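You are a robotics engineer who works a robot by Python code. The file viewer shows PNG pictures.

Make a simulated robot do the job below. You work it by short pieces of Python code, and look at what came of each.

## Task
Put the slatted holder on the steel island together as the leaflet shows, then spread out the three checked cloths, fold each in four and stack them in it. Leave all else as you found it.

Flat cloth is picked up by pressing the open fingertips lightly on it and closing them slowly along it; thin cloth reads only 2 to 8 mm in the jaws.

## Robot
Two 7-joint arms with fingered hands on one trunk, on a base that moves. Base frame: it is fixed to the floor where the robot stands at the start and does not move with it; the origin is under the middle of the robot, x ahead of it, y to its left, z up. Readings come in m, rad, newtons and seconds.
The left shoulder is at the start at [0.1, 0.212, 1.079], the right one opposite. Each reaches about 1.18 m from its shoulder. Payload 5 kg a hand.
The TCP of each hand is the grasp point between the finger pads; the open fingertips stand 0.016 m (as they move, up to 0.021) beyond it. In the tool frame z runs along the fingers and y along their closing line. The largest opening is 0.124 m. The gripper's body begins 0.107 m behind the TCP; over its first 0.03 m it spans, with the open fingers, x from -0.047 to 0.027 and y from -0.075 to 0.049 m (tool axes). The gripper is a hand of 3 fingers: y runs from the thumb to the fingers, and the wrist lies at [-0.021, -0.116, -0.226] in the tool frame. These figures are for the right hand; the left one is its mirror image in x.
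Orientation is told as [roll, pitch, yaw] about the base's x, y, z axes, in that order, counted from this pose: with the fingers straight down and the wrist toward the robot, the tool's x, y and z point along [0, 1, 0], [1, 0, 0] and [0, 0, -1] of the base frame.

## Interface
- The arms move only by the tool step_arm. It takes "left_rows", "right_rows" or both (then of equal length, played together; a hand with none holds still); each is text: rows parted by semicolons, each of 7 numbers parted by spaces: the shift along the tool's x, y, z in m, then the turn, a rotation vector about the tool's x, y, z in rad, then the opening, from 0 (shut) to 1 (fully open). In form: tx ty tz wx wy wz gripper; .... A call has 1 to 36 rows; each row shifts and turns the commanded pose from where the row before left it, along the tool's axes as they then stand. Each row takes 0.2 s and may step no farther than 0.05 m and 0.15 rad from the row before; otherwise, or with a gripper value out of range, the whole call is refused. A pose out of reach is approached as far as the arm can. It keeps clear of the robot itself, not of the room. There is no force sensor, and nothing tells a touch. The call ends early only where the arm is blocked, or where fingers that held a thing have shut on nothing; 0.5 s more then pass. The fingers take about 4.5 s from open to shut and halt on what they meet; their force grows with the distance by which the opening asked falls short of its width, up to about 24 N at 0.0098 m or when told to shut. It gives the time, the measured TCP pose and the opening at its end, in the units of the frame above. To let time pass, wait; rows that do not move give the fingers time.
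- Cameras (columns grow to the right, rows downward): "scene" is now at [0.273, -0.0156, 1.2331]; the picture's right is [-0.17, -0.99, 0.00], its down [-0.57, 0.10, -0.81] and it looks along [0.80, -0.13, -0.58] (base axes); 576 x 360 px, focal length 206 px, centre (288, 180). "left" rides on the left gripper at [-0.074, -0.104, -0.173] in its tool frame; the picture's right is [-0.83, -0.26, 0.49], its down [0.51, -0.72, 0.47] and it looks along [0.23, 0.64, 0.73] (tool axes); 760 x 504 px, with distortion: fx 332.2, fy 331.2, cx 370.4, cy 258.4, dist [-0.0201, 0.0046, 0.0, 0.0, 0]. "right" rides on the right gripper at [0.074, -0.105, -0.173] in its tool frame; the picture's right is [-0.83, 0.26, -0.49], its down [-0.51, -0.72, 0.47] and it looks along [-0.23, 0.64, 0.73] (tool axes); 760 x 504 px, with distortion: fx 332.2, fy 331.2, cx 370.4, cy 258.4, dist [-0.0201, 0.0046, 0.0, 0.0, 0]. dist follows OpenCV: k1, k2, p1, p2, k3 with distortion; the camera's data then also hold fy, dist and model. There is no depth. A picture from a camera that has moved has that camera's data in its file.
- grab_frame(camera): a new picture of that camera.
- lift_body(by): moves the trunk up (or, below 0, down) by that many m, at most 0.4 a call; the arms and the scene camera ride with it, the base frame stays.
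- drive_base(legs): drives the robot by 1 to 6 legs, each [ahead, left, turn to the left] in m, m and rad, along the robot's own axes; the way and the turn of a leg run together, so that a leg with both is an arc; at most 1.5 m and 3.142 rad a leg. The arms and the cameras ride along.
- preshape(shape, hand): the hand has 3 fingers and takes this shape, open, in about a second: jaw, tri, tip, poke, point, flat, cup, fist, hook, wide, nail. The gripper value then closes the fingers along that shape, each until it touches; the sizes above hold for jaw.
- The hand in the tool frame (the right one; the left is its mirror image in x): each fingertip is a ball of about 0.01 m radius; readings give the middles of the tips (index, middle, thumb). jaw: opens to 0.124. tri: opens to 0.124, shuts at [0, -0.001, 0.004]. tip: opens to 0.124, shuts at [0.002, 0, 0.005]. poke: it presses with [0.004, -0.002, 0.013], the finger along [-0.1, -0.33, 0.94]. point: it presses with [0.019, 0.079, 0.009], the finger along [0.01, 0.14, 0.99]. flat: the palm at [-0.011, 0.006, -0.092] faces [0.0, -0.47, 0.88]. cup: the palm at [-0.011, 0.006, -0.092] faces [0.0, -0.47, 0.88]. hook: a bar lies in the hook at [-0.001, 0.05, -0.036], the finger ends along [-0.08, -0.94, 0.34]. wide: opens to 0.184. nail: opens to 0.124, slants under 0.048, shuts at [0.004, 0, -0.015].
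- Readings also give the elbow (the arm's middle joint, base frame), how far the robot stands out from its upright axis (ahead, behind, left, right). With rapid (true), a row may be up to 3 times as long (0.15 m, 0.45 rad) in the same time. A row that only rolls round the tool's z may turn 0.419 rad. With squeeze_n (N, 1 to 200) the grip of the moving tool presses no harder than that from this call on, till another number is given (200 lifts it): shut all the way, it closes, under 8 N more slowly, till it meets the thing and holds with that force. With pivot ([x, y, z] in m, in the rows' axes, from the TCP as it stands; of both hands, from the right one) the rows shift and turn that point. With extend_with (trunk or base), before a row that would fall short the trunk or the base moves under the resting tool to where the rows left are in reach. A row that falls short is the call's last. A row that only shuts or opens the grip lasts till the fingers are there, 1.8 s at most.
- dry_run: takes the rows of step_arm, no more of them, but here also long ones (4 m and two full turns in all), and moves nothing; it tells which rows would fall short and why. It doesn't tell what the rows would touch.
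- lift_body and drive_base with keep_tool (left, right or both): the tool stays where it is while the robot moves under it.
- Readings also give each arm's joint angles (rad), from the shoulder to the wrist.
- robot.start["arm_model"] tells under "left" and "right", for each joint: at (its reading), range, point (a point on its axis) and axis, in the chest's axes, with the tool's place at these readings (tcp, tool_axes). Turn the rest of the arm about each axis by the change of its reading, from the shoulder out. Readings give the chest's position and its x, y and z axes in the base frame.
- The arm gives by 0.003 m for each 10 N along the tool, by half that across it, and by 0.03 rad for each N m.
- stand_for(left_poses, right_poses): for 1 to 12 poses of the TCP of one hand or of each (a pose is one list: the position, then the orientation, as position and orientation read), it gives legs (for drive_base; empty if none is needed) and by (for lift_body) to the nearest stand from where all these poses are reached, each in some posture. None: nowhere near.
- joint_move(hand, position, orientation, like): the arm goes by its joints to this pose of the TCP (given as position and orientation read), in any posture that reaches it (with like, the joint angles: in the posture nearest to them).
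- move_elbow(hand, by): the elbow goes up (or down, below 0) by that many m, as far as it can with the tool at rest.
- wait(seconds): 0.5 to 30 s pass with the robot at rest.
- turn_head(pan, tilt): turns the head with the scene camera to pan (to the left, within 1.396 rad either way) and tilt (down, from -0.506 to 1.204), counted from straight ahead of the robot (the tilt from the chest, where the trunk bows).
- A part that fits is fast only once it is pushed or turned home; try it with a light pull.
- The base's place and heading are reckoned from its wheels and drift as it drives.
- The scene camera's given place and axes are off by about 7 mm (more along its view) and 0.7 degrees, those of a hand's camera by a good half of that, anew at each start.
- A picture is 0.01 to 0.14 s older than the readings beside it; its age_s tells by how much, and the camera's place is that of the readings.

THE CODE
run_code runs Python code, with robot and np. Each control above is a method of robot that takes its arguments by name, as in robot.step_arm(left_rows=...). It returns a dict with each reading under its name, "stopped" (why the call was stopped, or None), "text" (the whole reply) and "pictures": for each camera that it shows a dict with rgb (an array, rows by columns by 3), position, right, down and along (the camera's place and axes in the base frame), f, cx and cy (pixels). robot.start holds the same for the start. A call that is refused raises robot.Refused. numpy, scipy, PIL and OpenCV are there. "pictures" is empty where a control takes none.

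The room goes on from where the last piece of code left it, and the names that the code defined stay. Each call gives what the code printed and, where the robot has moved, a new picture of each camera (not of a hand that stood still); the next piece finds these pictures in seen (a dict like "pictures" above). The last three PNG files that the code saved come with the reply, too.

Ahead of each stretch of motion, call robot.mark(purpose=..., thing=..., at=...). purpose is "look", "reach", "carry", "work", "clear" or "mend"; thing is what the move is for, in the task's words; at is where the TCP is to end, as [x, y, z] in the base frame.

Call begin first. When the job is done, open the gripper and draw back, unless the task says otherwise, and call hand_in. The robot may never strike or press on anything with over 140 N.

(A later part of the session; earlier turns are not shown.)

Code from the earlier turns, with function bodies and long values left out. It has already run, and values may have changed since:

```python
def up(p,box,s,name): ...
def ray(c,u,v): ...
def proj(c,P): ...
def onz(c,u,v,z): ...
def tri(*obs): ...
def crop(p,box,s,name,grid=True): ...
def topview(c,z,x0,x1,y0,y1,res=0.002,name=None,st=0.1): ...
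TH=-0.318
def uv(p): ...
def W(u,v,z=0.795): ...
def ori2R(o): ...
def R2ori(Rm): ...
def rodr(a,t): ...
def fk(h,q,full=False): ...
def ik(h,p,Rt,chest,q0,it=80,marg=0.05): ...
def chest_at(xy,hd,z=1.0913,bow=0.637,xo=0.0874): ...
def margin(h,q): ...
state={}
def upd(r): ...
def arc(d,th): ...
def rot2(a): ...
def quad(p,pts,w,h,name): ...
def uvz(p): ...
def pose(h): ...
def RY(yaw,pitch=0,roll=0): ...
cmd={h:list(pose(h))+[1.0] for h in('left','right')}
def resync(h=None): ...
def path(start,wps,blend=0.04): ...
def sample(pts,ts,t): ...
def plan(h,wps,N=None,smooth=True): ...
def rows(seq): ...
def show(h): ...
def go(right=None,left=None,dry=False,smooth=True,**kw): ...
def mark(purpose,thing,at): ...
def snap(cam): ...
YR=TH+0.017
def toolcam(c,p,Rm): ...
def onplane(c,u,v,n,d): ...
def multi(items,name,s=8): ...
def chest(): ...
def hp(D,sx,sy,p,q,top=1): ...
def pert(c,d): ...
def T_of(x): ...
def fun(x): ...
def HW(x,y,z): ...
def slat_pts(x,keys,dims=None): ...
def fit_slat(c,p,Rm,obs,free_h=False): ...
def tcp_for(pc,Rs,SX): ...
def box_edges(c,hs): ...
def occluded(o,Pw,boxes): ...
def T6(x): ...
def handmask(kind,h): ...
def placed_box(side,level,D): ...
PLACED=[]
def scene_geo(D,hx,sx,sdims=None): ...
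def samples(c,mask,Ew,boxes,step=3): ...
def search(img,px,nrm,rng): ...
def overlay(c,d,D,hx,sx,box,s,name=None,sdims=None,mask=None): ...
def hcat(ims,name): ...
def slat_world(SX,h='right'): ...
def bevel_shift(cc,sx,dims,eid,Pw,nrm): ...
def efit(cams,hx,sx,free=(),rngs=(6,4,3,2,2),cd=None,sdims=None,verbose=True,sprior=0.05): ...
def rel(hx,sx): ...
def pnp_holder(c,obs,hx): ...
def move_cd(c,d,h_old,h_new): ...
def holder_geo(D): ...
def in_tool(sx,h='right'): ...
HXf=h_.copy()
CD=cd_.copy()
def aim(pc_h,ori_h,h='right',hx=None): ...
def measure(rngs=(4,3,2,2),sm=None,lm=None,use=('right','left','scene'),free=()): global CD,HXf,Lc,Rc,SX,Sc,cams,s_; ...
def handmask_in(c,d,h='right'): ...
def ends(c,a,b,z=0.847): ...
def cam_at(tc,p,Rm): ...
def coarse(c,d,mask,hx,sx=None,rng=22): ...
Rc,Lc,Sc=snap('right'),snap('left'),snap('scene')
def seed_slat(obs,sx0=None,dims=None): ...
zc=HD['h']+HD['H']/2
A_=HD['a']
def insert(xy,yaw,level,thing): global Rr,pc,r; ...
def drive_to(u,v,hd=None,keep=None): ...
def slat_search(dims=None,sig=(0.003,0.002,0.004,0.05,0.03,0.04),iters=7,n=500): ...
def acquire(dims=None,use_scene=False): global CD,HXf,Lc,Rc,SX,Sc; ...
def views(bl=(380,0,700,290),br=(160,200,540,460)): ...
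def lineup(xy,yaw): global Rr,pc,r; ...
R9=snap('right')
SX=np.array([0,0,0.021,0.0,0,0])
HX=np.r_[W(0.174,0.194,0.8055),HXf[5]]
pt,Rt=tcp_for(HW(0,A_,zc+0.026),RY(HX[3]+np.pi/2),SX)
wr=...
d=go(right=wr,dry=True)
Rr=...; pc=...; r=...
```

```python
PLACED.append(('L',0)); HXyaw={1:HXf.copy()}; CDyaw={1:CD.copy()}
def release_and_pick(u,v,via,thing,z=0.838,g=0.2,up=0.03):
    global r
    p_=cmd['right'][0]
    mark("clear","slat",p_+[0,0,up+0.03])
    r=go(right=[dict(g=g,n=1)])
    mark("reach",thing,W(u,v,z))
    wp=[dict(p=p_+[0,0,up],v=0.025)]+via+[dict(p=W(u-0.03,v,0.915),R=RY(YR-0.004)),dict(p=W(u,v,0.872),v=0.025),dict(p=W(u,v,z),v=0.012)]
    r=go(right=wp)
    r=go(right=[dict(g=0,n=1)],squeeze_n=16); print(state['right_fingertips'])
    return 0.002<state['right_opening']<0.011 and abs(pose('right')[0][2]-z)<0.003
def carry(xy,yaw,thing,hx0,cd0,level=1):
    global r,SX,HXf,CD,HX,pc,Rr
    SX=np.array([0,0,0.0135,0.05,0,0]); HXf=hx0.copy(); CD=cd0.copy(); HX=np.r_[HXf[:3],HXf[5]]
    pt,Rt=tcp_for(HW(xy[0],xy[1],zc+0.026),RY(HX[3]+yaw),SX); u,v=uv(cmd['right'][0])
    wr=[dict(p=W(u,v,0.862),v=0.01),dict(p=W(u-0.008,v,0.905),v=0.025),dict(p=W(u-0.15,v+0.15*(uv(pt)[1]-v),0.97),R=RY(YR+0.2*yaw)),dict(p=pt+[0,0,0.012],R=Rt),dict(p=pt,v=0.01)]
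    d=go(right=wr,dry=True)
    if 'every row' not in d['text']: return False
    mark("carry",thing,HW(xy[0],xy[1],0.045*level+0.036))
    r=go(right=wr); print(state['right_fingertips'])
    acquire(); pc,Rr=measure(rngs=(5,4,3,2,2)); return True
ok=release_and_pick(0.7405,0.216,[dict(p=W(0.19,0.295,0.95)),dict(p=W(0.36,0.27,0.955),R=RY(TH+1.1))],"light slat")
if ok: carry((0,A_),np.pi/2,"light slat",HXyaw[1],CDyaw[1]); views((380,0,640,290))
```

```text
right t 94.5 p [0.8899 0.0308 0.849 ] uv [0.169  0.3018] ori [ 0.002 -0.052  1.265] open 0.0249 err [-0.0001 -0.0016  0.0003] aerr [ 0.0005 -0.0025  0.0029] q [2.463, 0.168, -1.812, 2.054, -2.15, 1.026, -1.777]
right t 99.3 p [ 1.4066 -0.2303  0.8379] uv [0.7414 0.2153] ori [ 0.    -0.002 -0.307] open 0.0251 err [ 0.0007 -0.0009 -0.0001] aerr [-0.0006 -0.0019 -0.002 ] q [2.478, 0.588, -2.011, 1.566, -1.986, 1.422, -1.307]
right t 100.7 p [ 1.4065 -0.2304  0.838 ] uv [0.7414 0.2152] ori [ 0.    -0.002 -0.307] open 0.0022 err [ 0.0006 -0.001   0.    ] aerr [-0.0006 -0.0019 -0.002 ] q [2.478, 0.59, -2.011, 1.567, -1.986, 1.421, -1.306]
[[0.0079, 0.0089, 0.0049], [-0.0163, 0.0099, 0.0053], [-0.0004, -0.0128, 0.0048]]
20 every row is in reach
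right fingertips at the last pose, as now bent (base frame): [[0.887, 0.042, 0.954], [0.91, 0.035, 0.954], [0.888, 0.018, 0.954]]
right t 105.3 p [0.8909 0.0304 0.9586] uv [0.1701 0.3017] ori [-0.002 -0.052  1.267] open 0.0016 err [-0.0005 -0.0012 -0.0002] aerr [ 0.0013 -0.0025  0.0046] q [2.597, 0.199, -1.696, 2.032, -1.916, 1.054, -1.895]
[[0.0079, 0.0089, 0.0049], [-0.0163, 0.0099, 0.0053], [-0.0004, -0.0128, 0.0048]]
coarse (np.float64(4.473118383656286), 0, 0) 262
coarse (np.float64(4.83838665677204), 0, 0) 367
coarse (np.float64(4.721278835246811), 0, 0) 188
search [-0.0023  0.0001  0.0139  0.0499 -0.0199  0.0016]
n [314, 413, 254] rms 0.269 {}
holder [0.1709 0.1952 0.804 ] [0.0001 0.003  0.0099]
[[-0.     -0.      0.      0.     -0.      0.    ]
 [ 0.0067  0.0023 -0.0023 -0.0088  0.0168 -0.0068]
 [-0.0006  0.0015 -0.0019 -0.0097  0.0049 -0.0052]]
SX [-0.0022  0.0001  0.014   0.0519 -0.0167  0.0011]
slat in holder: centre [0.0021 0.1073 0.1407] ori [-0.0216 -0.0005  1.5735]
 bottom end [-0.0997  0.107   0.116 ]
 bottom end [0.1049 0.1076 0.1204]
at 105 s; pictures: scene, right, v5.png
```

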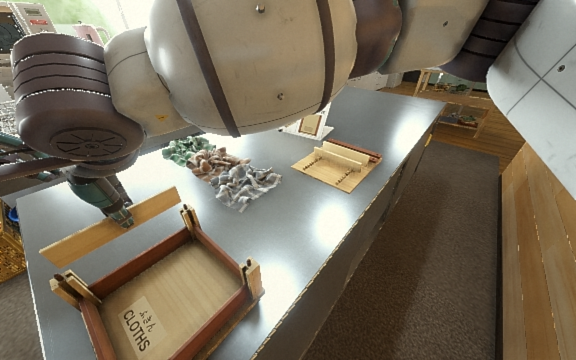

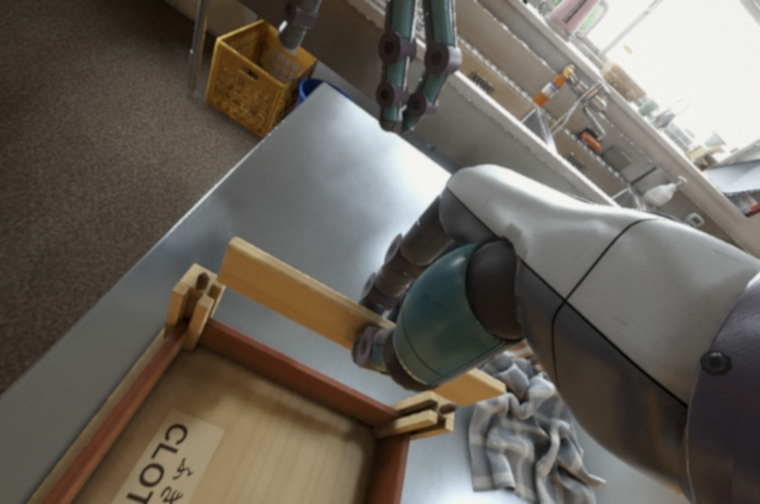

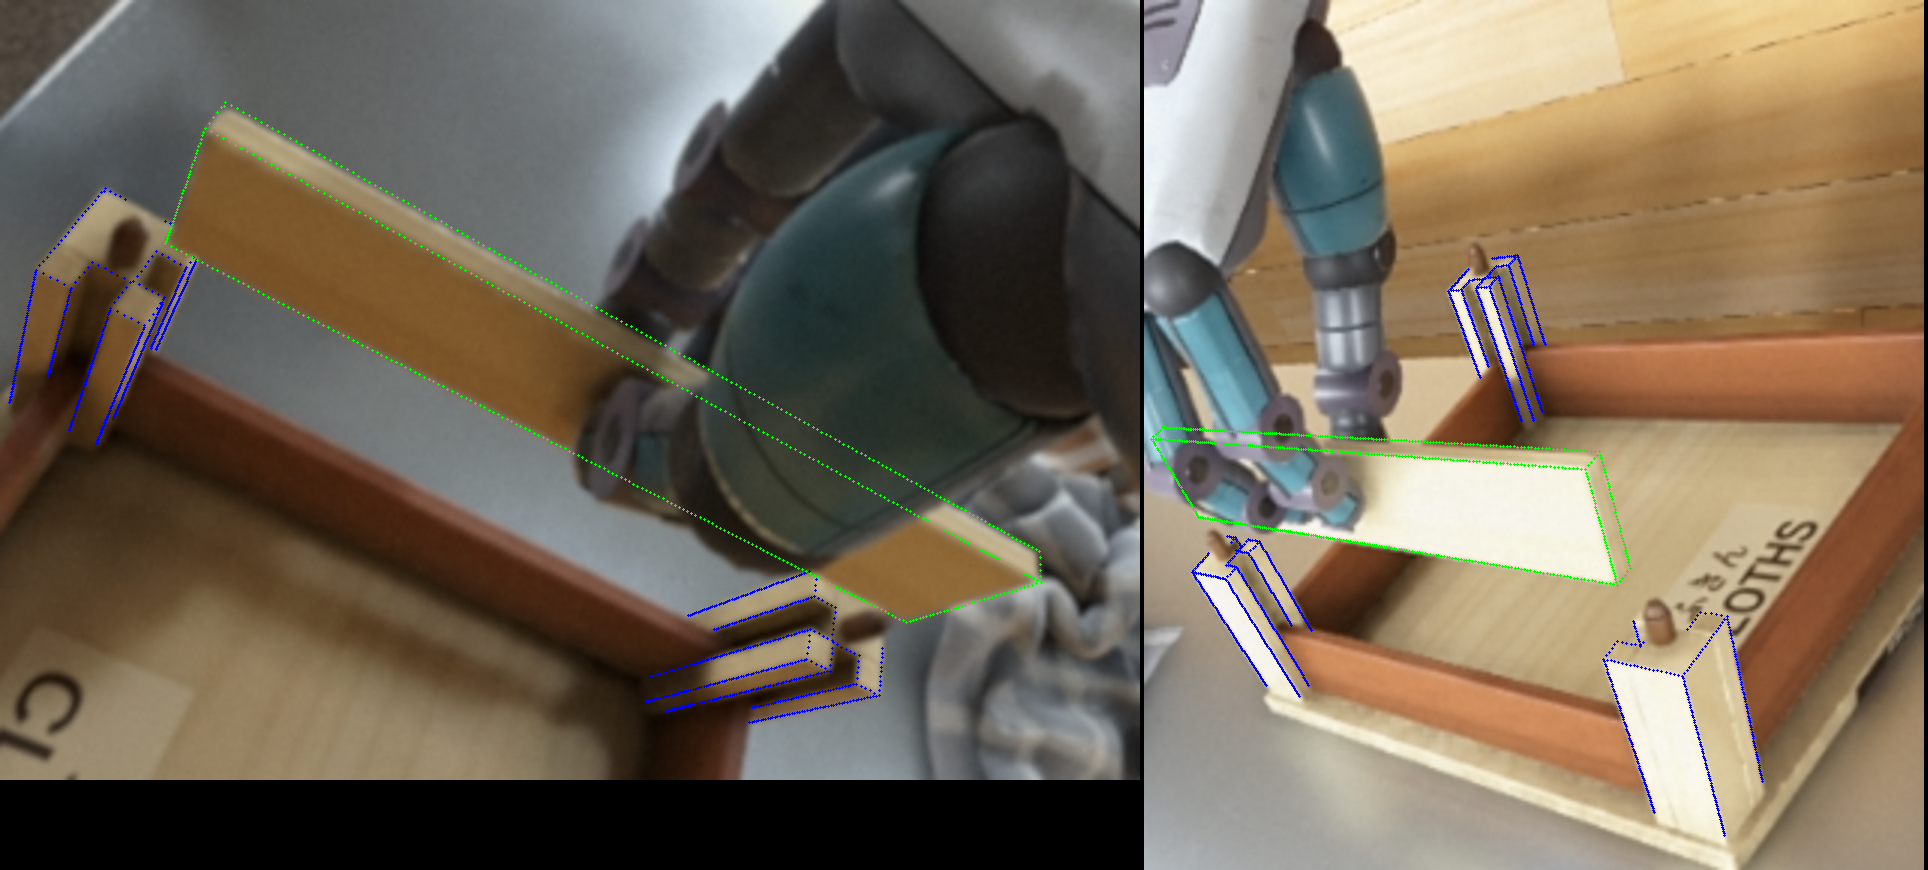

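```python
if lineup((0,A_),np.pi/2): insert((0,A_),np.pi/2,1,"light slat")
views((380,30,640,310))
```

```text
right t 106.3 p [0.8896 0.0323 0.9351] uv [0.1683 0.3031] ori [ 0.023 -0.047  1.26 ] open 0.0016 err [-0.0004 -0.001  -0.0008] aerr [-0.0019  0.0021  0.0015] q [2.559, 0.197, -1.714, 2.035, -1.958, 1.038, -1.866]
[[0.0079, 0.0089, 0.0049], [-0.0163, 0.0099, 0.0053], [-0.0004, -0.0128, 0.0048]]
n [310, 365, 249] rms 0.262 {}
holder [0.1708 0.1953 0.8041] [-0.0014 -0.0014  0.0082]
[[-0.     -0.      0.      0.     -0.      0.    ]
 [ 0.0054  0.0033 -0.0039 -0.011   0.0107 -0.0086]
 [-0.0018  0.0034 -0.0006 -0.014   0.0044 -0.0075]]
SX [-0.0019 -0.      0.0139  0.0569 -0.0217  0.0054]
slat in holder: centre [0.0002 0.1083 0.1172] ori [0.003  0.0089 1.5652]
 bottom end [-0.1022  0.1087  0.095 ]
 bottom end [0.1024 0.1075 0.0944]
ok True [np.float64(0.0002495613045065542), np.float64(0.0009709593748483264)]
right t 107.4 p [0.8897 0.0324 0.9254] uv [0.1683 0.3032] ori [ 0.021 -0.061  1.267] open 0.0016 err [-0.0001 -0.001  -0.0001] aerr [0.0033 0.0015 0.0028] q [2.543, 0.199, -1.724, 2.046, -1.997, 1.03, -1.854]
n [309, 337, 248] rms 0.261 {}
holder [0.1708 0.1952 0.8038] [-0.0009 -0.0009  0.0085]
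[[-0.     -0.      0.      0.     -0.      0.    ]
 [ 0.0055  0.0031 -0.004  -0.0106  0.0112 -0.0084]
 [-0.0019  0.003  -0.0013 -0.0129  0.0037 -0.0071]]
SX [-0.0018  0.0001  0.0142  0.0601 -0.0243  0.0104]
slat in holder: centre [0.0001 0.1089 0.1075] ori [-0.002  -0.0015  1.5667]
 bottom end [-0.1021  0.1093  0.0848]
 bottom end [0.1025 0.1085 0.0852]
right t 108.4 p [0.8898 0.0325 0.8868] uv [0.1684 0.3034] ori [ 0.021 -0.061  1.269] open 0.002 err [-0.     -0.0009  0.0023] aerr [0.0033 0.0015 0.0048] q [2.501, 0.187, -1.772, 2.053, -2.08, 1.014, -1.808]
n [342, 258, 200] rms 0.262 {}
holder [0.171  0.1953 0.8043] [-0.0016  0.0001  0.0095]
[[-0.     -0.      0.      0.     -0.      0.    ]
 [ 0.0058  0.003  -0.0043 -0.0122  0.012  -0.0078]
 [-0.001   0.0028 -0.0007 -0.0128  0.0047 -0.0059]]
SX [-0.0023  0.0003  0.0142  0.0905 -0.0211  0.0062]
slat in holder: centre [0.0005 0.1092 0.0684] ori [0.0002 0.0279 1.5722]
 bottom end [-0.1018  0.1084  0.046 ]
 bottom end [0.1028 0.1087 0.0459]
at 108 s; pictures: scene, right, v6.png
```

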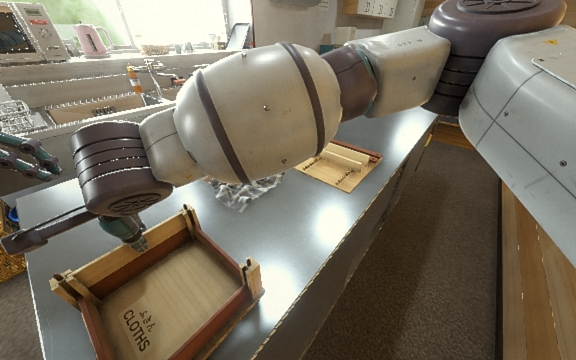

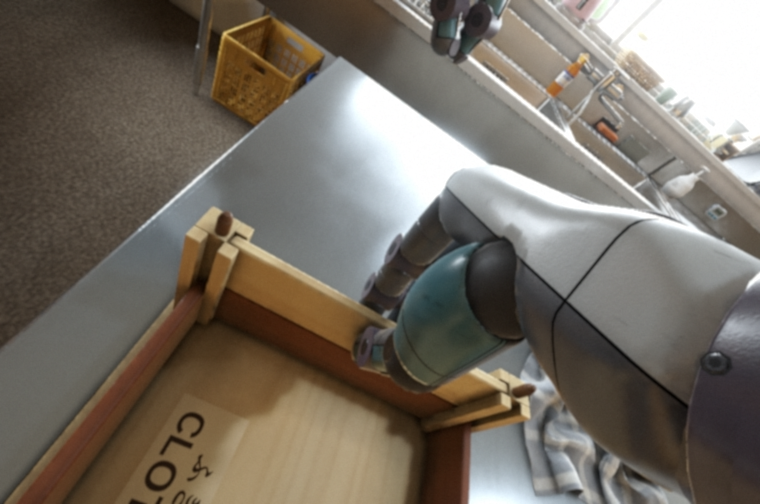

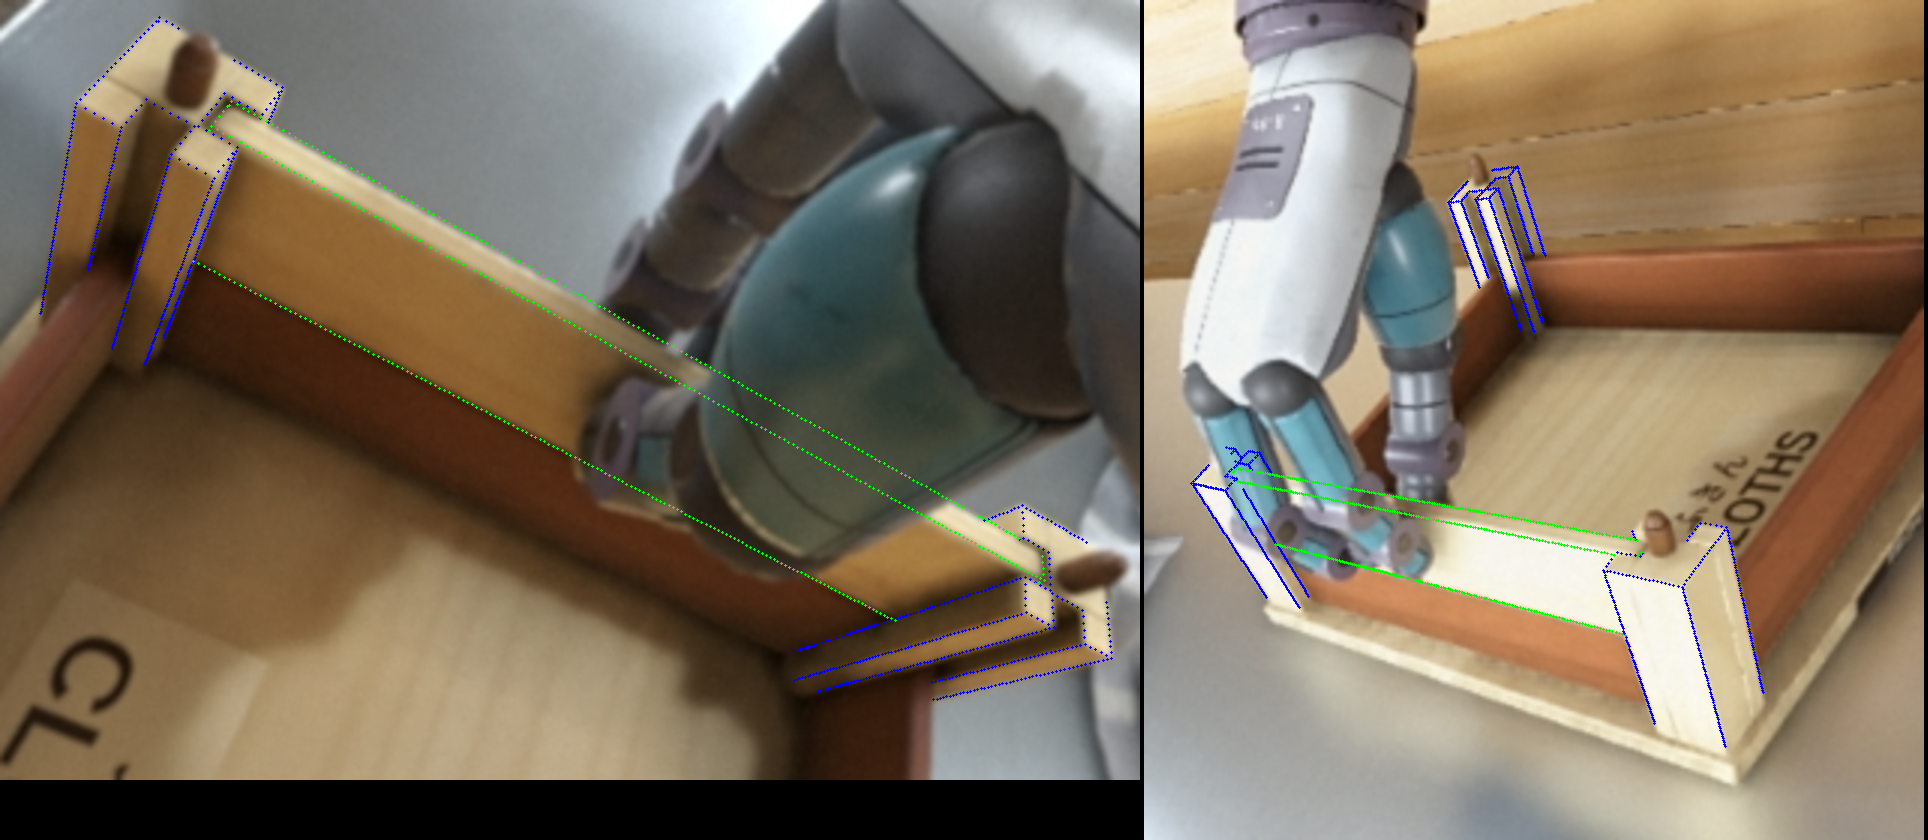

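```python
print(state['t'],pose('right')[0],cmd['right'][0],PLACED)
PLACED.append(('L',1))
ok=release_and_pick(0.8215,0.2165,[dict(p=W(0.19,0.295,0.955)),dict(p=W(0.36,0.27,0.955),R=RY(TH+1.1))],"light slat",g=0.24)
if ok:
    h_=HXyaw[1].copy(); h_[:3]=W(0.1705,0.194,0.8045); cd_=CDyaw[1].copy()
    for i,c in((1,Lc),(2,Sc)): cd_[i]=move_cd(c,cd_[i],HXyaw[1],h_)
    carry((A_,0),0,"light slat",h_,cd_); views((380,0,640,290))
```

```text
108.4 [0.8898 0.0325 0.8868] [0.8898 0.0334 0.8845] [('B', 0), ('F', 0), ('R', 0), ('L', 0)]
right t 109.9 p [0.8898 0.0324 0.8841] uv [0.1684 0.3033] ori [ 0.021 -0.061  1.269] open 0.031 err [-0.     -0.001  -0.0004] aerr [0.0033 0.0015 0.0048] q [2.498, 0.187, -1.773, 2.054, -2.086, 1.014, -1.806]
right t 114.9 p [ 1.4834 -0.2547  0.8373] uv [0.822  0.2162] ori [ 0.    -0.002 -0.304] open 0.0312 err [ 0.0004 -0.0005 -0.0007] aerr [-0.0006 -0.0019  0.001 ] q [2.447, 0.593, -2.004, 1.381, -1.983, 1.335, -1.468]
right t 117.2 p [ 1.4833 -0.2549  0.8373] uv [0.822  0.2159] ori [ 0.    -0.004 -0.302] open 0.0053 err [ 0.0003 -0.0007 -0.0007] aerr [-0.0012 -0.0038  0.003 ] q [2.447, 0.593, -2.004, 1.381, -1.983, 1.335, -1.47]
[[0.0087, 0.0082, 0.0049], [-0.0149, 0.0086, 0.0043], [0.0006, -0.0152, 0.0031]]
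20 every row is in reach
right fingertips at the last pose, as now bent (base frame): [[0.971, -0.1, 0.953], [0.964, -0.123, 0.953], [0.946, -0.1, 0.954]]
right t 121.7 p [ 0.9598 -0.1059  0.9574] uv [0.2782 0.1938] ori [-0.002 -0.052 -0.303] open 0.0052 err [-0.0005 -0.0011 -0.0013] aerr [-0.0025 -0.0013  0.0054] q [2.69, 0.115, -1.745, 2.037, -1.524, 1.88, -0.531]
[[0.0088, 0.009, 0.0054], [-0.0151, 0.0079, 0.005], [0.0007, -0.0144, 0.0019]]
coarse (np.float64(4.303619410722096), 4, 0) 249
coarse (np.float64(4.719530147348262), 0, 0) 354
coarse (np.float64(4.547490585299702), 0, 0) 137
search [-0.0002 -0.0013  0.0131  0.0071 -0.0006  0.0363]
n [306, 401, 178] rms 0.305 {}
holder [0.1712 0.1905 0.8045] [-0.0014  0.0004  0.0123]
[[-0.      0.      0.      0.     -0.      0.    ]
 [ 0.0037 -0.0017 -0.0032 -0.0111  0.0139 -0.0043]
 [-0.0016 -0.003  -0.0014 -0.01    0.0041 -0.0029]]
SX [-0.0007 -0.0005  0.0146  0.0203 -0.0078  0.0418]
slat in holder: centre [0.1072 0.001  0.1384] ori [-0.0066 -0.0321 -0.0393]
 bottom end [0.1119 0.1031 0.1152]
 bottom end [ 0.1038 -0.1013  0.1166]
at 122 s; pictures: scene, right, v7.png
```

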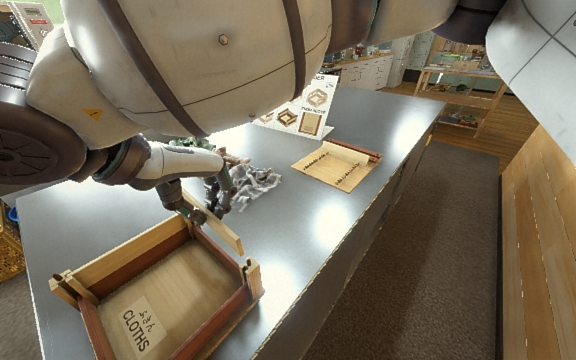

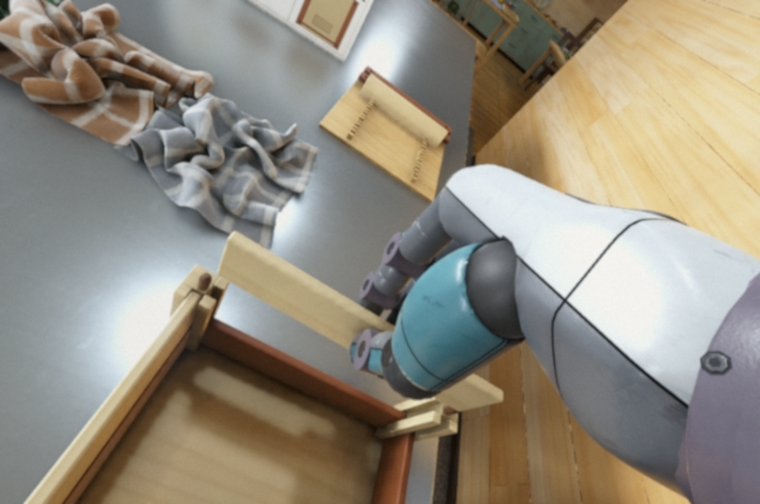

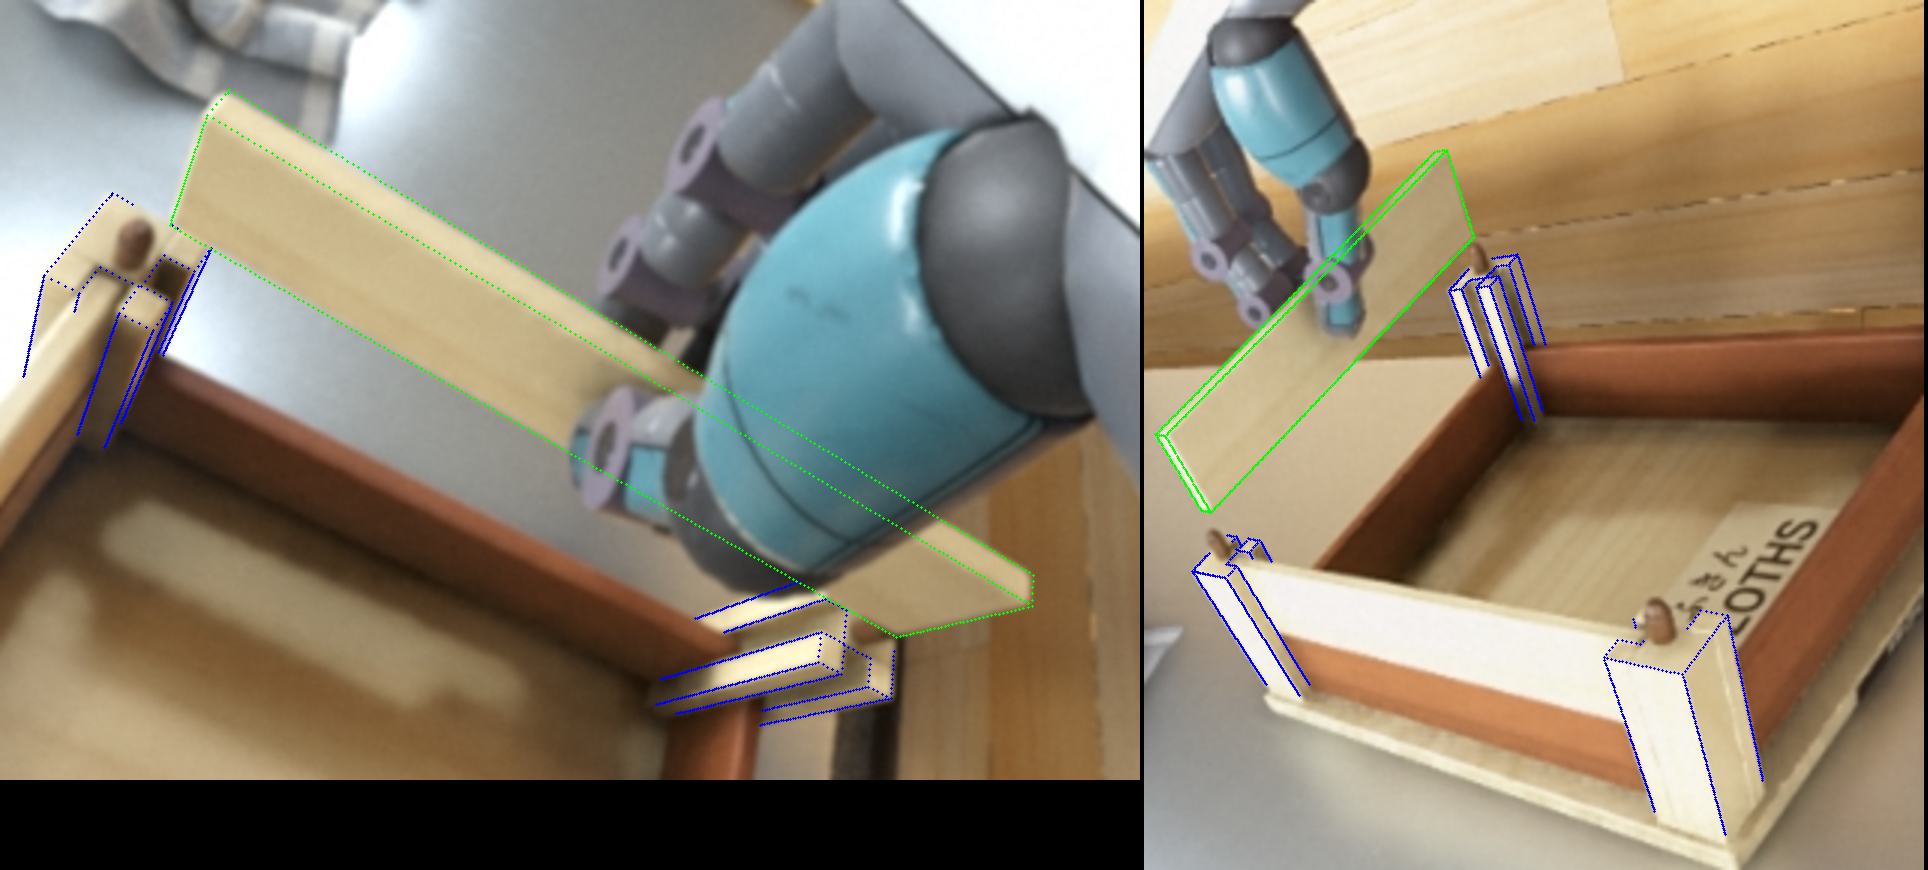

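```python
if lineup((A_,0),0): insert((A_,0),0,1,"light slat")
views((370,0,640,290))
```

```text
right t 122.8 p [ 0.9614 -0.1079  0.9371] uv [0.2803 0.1924] ori [ 0.009 -0.021 -0.269] open 0.0052 err [-0.0003 -0.0015 -0.001 ] aerr [ 0.0004 -0.0031  0.0004] q [2.665, 0.136, -1.763, 2.065, -1.566, 1.831, -0.541]
[[0.0088, 0.009, 0.0054], [-0.0151, 0.0079, 0.005], [0.0007, -0.0144, 0.0019]]
n [293, 394, 164] rms 0.283 {}
holder [0.171  0.1906 0.8042] [-0.0012  0.0014  0.0117]
[[-0.      0.      0.      0.     -0.      0.    ]
 [ 0.0041 -0.0018 -0.0029 -0.0097  0.0147 -0.005 ]
 [-0.0017 -0.0024 -0.0012 -0.0109  0.0055 -0.0044]]
SX [-0.001  -0.0003  0.0145  0.0242 -0.0108  0.0422]
slat in holder: centre [ 0.1092 -0.0005  0.1185] ori [-0.0001  0.0022 -0.0047]
 bottom end [0.1096 0.1018 0.096 ]
 bottom end [ 0.1086 -0.1028  0.096 ]
ok True [np.float64(0.0010884491795246504), np.float64(0.0007201757620730609)]
right t 123.8 p [ 0.9605 -0.1068  0.9255] uv [0.2791 0.1932] ori [ 0.009 -0.021 -0.262] open 0.0051 err [-0.0006 -0.001  -0.0009] aerr [ 0.001  -0.001   0.0027] q [2.651, 0.131, -1.775, 2.07, -1.585, 1.822, -0.536]
n [287, 385, 155] rms 0.3 {}
holder [0.171  0.1912 0.8044] [-0.0046  0.0003  0.0102]
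[[-0.     -0.      0.      0.     -0.      0.    ]
 [ 0.0046  0.0002 -0.0043 -0.0137  0.014  -0.0065]
 [-0.0023  0.0001 -0.0001 -0.0149  0.0045 -0.0059]]
SX [ 0.0005 -0.0008  0.0138  0.0185 -0.0126  0.0465]
slat in holder: centre [0.1076 0.001  0.1073] ori [ 0.0015 -0.0019 -0.0006]
 bottom end [0.1077 0.1033 0.085 ]
 bottom end [ 0.1075 -0.1013  0.0847]
right t 124.9 p [ 0.9614 -0.107   0.8872] uv [0.28   0.1932] ori [ 0.008 -0.023 -0.26 ] open 0.0037 err [ 0.0003 -0.0012  0.0016] aerr [-0.0005 -0.0026  0.0047] q [2.601, 0.117, -1.82, 2.079, -1.639, 1.799, -0.499]
n [313, 352, 150] rms 0.282 {}
holder [0.1709 0.1914 0.8046] [-0.0065  0.0014  0.011 ]
[[-0.      0.      0.      0.     -0.      0.    ]
 [ 0.0052  0.001  -0.0044 -0.0154  0.0162 -0.006 ]
 [-0.0006 -0.0008 -0.0008 -0.0121  0.0053 -0.0024]]
SX [-0.0004 -0.0014  0.0142  0.0015 -0.0146  0.0466]
slat in holder: centre [ 0.1081 -0.0002  0.0684] ori [ 0.0011 -0.0218  0.0003]
 bottom end [0.1085 0.1021 0.046 ]
 bottom end [ 0.1086 -0.1025  0.0458]
at 125 s; pictures: scene, right, v8.png
```

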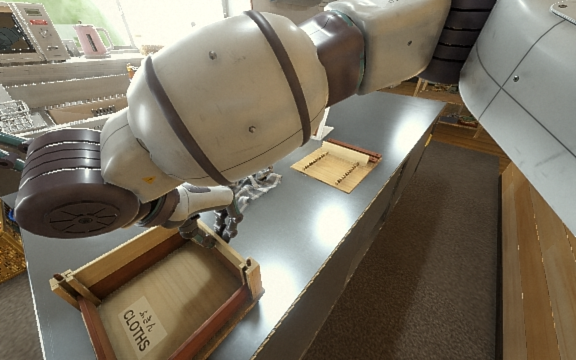

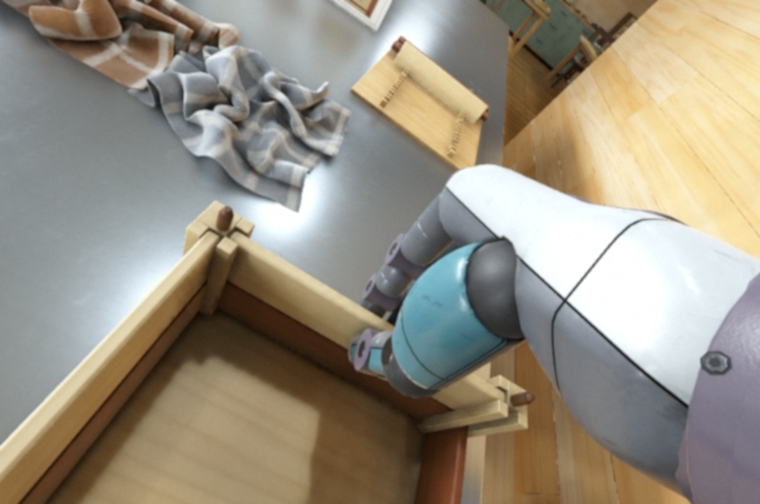

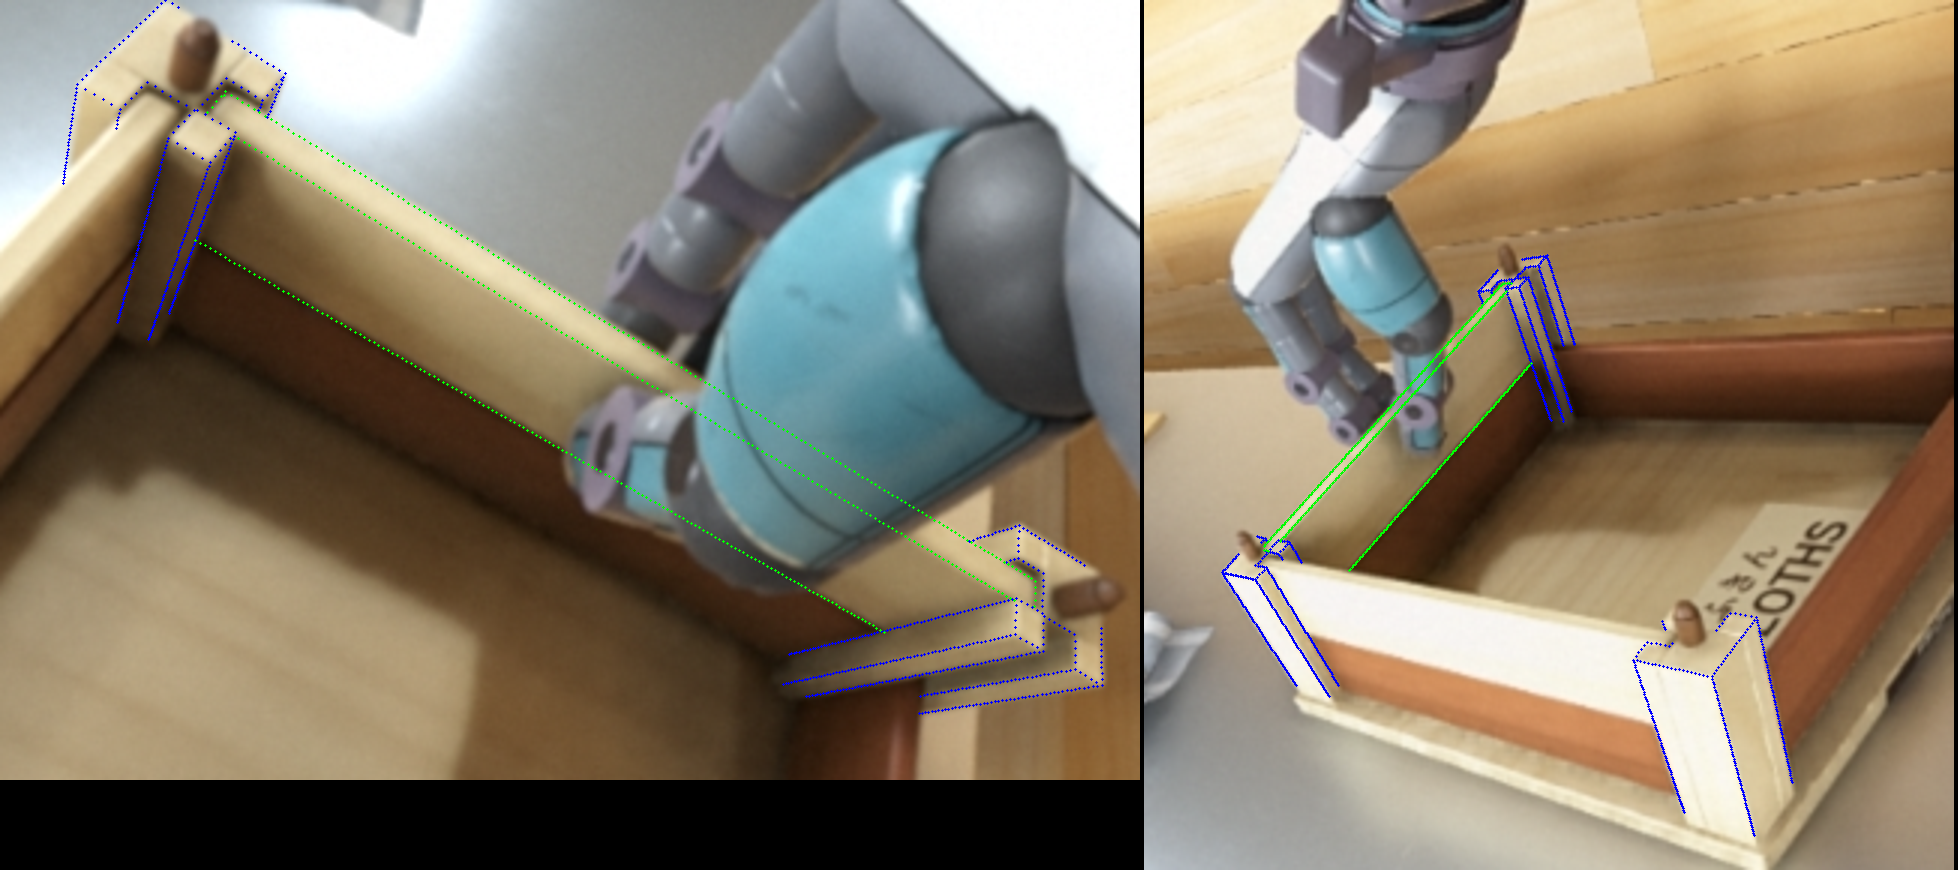

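```python
PLACED.append(('B',1)); HXyaw[0]=HXf.copy(); CDyaw[0]=CD.copy()
ok=release_and_pick(0.8835,0.2165,[dict(p=W(0.33,0.195,0.945))],"light slat",g=0.24,z=0.841)
if ok:
    h_=HXyaw[0].copy(); h_[:3]=W(0.1675,0.192,0.806); h_[3:5]=[-0.001,0.004]; cd_=CDyaw[0].copy()
    for i,c in((1,Lc),(2,Sc)): cd_[i]=move_cd(c,cd_[i],HXyaw[0],h_)
    carry((0,-A_),-np.pi/2,"light slat",h_,cd_); views((440,0,700,290))
```

```text
right t 126.4 p [ 0.9613 -0.1069  0.8846] uv [0.2799 0.1933] ori [ 0.009 -0.021 -0.26 ] open 0.0317 err [ 0.0002 -0.0011 -0.001 ] aerr [ 0.001  -0.001   0.0047] q [2.599, 0.115, -1.824, 2.08, -1.641, 1.798, -0.496]
right t 131.0 p [ 1.5425 -0.2741  0.8405] uv [0.8842 0.2162] ori [-0.002  0.002 -0.302] open 0.0314 err [ 0.0006 -0.0005 -0.0005] aerr [-0.0013  0.0025  0.003 ] q [2.421, 0.572, -2.002, 1.203, -1.948, 1.265, -1.611]
right t 133.1 p [ 1.542  -0.2738  0.8403] uv [0.8837 0.2163] ori [-0.002  0.002 -0.3  ] open 0.0018 err [ 0.0001 -0.0002 -0.0007] aerr [-0.0013  0.0025  0.005 ] q [2.421, 0.572, -2.002, 1.203, -1.948, 1.264, -1.613]
[[0.0091, 0.0076, 0.0038], [-0.0153, 0.0075, 0.0062], [-0.0002, -0.0157, 0.0047]]
at 133 s; pictures: scene, right
```

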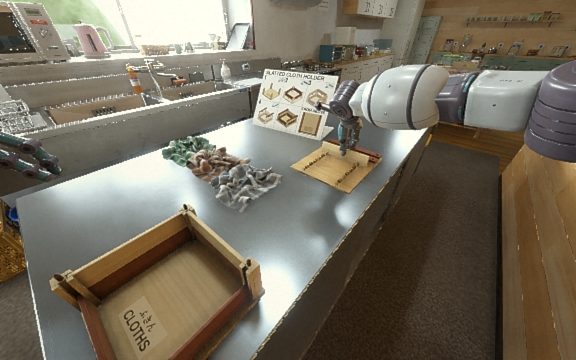

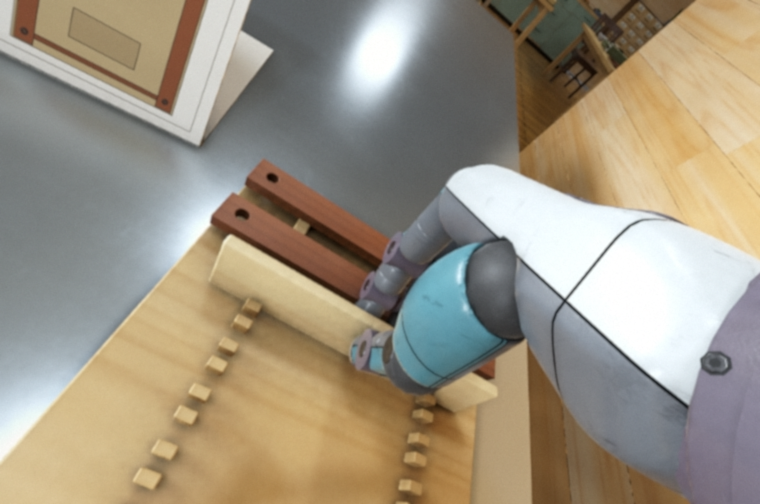

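```python
RR1=snap('right')
h_=HXyaw[0].copy(); h_[:3]=W(0.1675,0.192,0.806); h_[3:5]=[-0.001,0.004]; cd_=CDyaw[0].copy()
for i,c in((1,Lc),(2,Sc)): cd_[i]=move_cd(c,cd_[i],HXyaw[0],h_)
carry((0,-A_),-np.pi/2,"light slat",h_,cd_); views((440,0,700,290))
crop(RR1,(195,145,335,260),8,'a.png')
```

```text
24 every row is in reach
right fingertips at the last pose, as now bent (base frame): [[0.828, -0.188, 0.955], [0.805, -0.181, 0.953], [0.826, -0.163, 0.954]]
right t 138.6 p [ 0.8211 -0.1779  0.9592] uv [0.1689 0.082 ] ori [ 0.    -0.049 -1.874] open 0.002 err [-0.0004 -0.0021 -0.001 ] aerr [ 0.001  -0.0003  0.0038] q [2.672, 0.065, -1.747, 1.932, -0.602, 1.695, 0.946]
[[0.0089, 0.0093, 0.0038], [-0.0145, 0.0066, 0.0049], [0.0008, -0.0153, 0.0039]]
coarse (np.float64(4.30198823251135), 0, 1) 256
coarse (np.float64(4.56913653668475), 0, 0) 335
coarse (np.float64(4.433780762480243), 0, 0) 120
search [ 0.0022 -0.0016  0.0173  0.1005 -0.0066  0.0923]
n [313, 407, 160] rms 0.315 {}
holder [0.1672 0.1919 0.8051] [-0.0041  0.0077  0.0095]
[[-0.     -0.      0.      0.     -0.      0.    ]
 [ 0.0043  0.0017 -0.002  -0.0131  0.0223 -0.0074]
 [-0.0028  0.0002 -0.0002 -0.0103  0.0094 -0.0042]]
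SX [ 0.002  -0.0019  0.0163  0.0844 -0.0056  0.0899]
slat in holder: centre [ 0.0017 -0.1095  0.1372] ori [ 0.0015  0.0411 -1.6553]
 bottom end [ 0.1037 -0.1172  0.1148]
 bottom end [-0.1001 -0.0999  0.1145]
at 139 s; pictures: scene, right, v9.png, a.png
```

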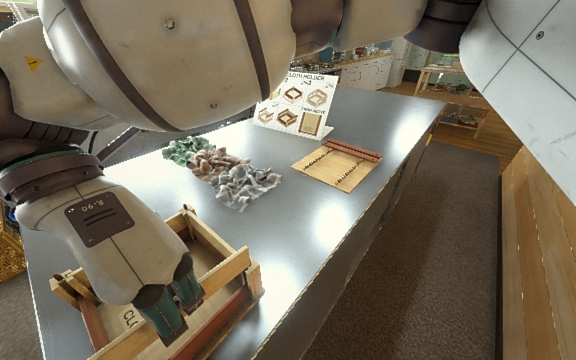

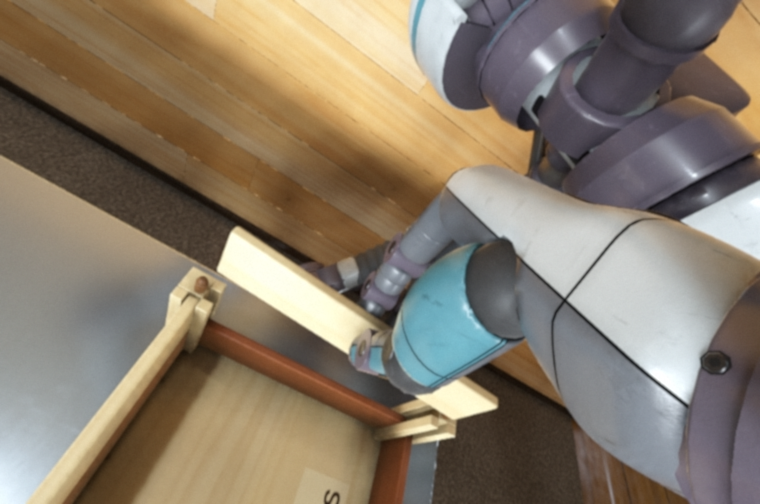

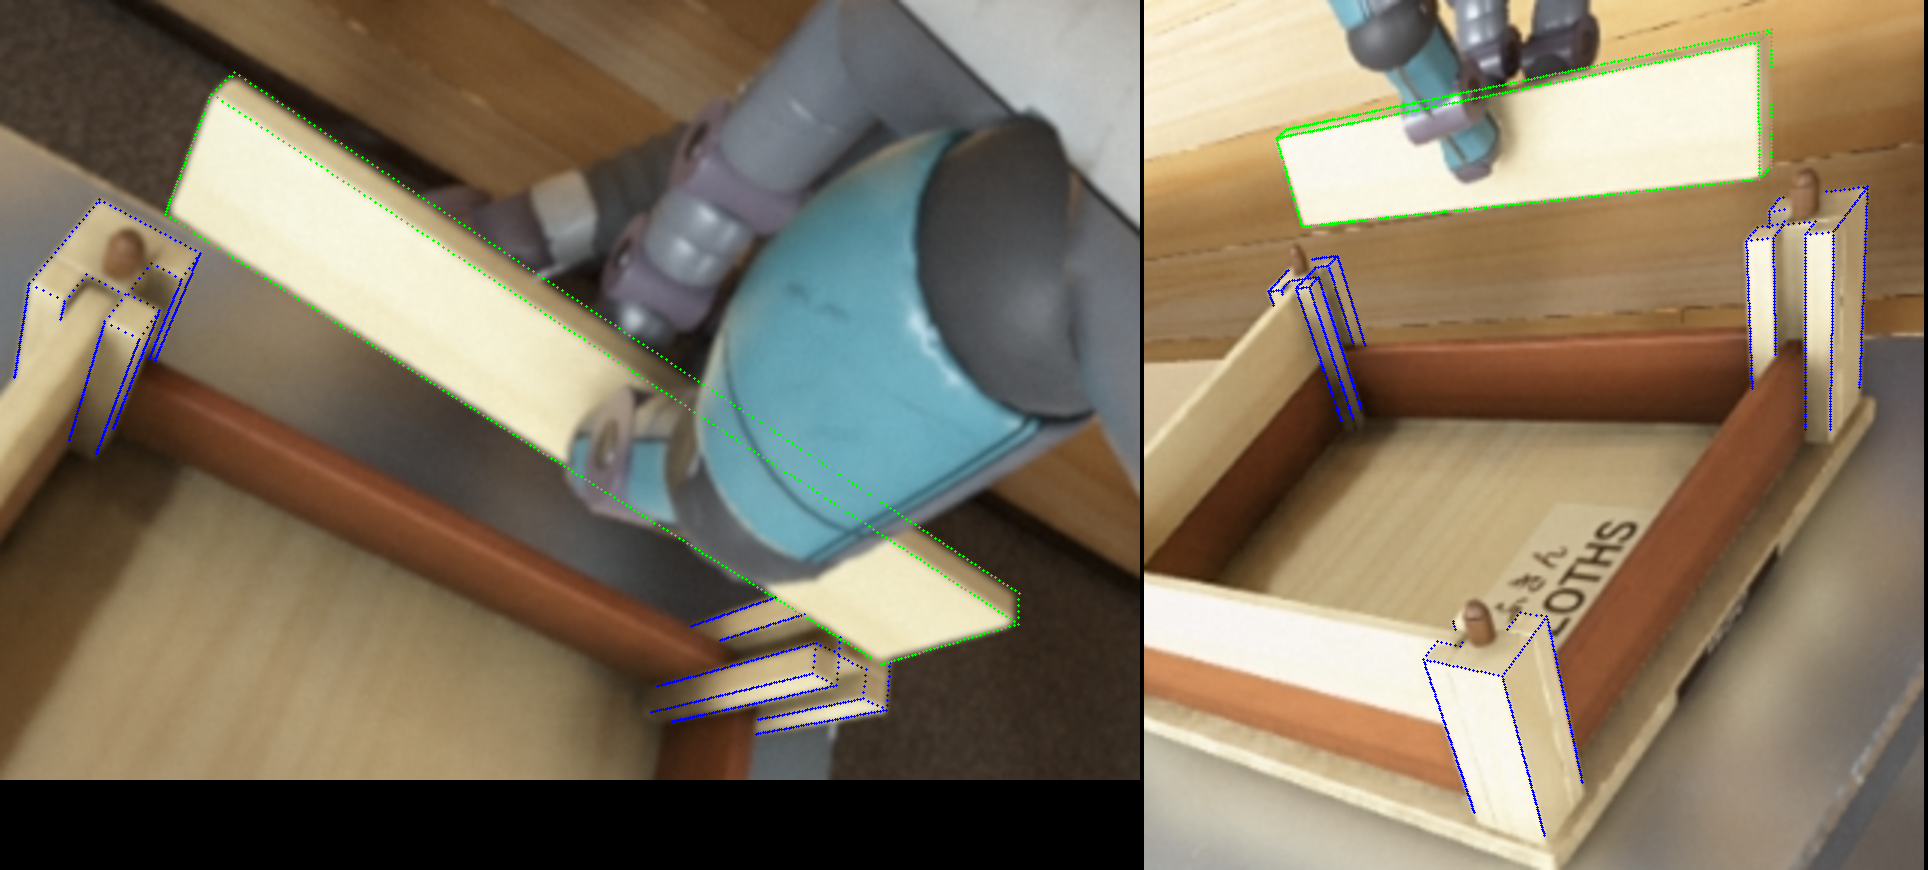

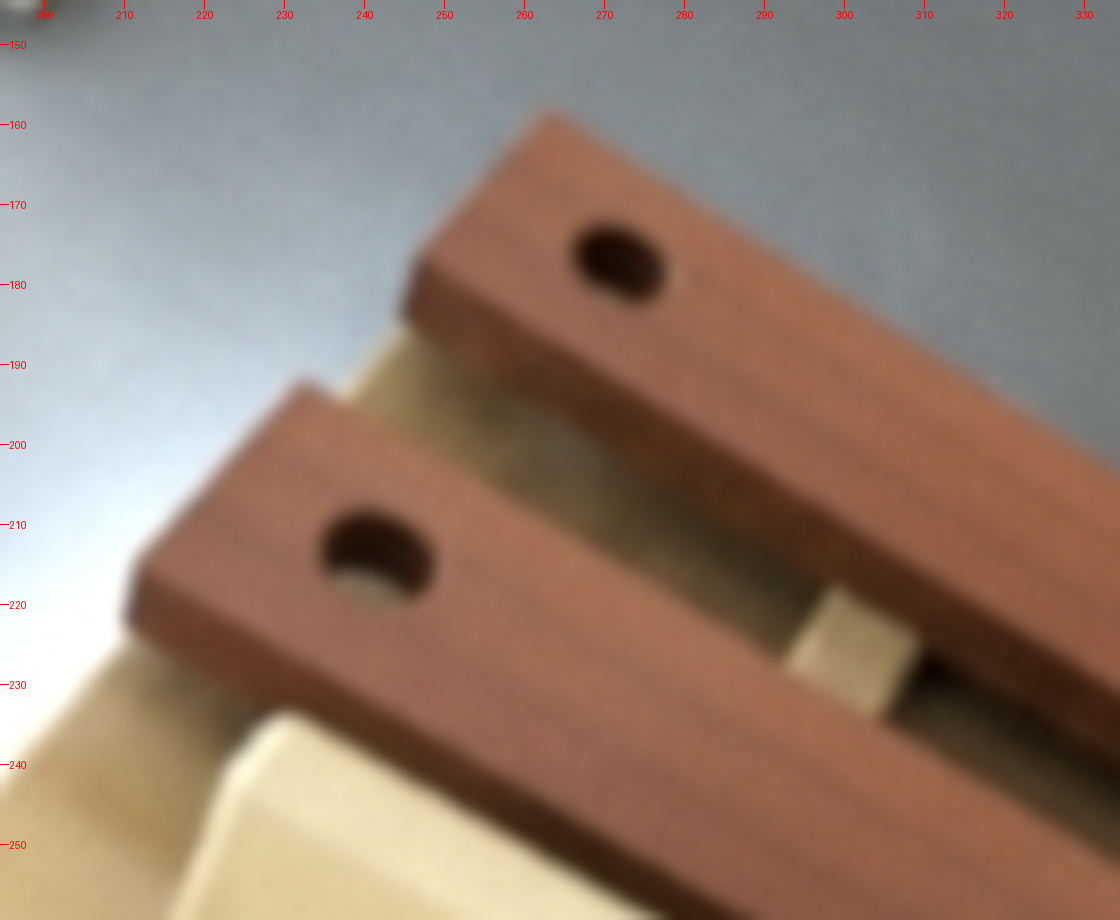

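```python
if lineup((0,-A_),-np.pi/2): insert((0,-A_),-np.pi/2,1,"light slat")
views((440,0,700,290))
```

```text
right t 139.6 p [ 0.8204 -0.1755  0.9397] uv [0.1675 0.0841] ori [-0.005 -0.093 -1.794] open 0.0016 err [ 0.     -0.0016 -0.0012] aerr [-0.0029  0.0002 -0.0013] q [2.634, 0.028, -1.761, 1.916, -0.63, 1.733, 0.894]
[[0.0089, 0.0092, 0.0048], [-0.0145, 0.0066, 0.0049], [0.0008, -0.0153, 0.0039]]
n [320, 383, 153] rms 0.311 {}
holder [0.1678 0.1914 0.8059] [-0.0025  0.0045  0.0082]
[[-0.      0.      0.      0.     -0.      0.    ]
 [ 0.0044  0.0006 -0.0011 -0.0114  0.0198 -0.0085]
 [-0.0038 -0.0005  0.0006 -0.0104  0.0076 -0.0062]]
SX [ 0.0017 -0.0013  0.0162  0.0965 -0.0217  0.1061]
slat in holder: centre [-0.     -0.1077  0.1171] ori [-0.0179  0.0054 -1.5916]
 bottom end [ 0.1019 -0.1097  0.0928]
 bottom end [-0.1027 -0.1055  0.0964]
ok False [np.float64(0.0024642015793918948), np.float64(0.003029177129674751)]
at 140 s; pictures: scene, right, v10.png
```

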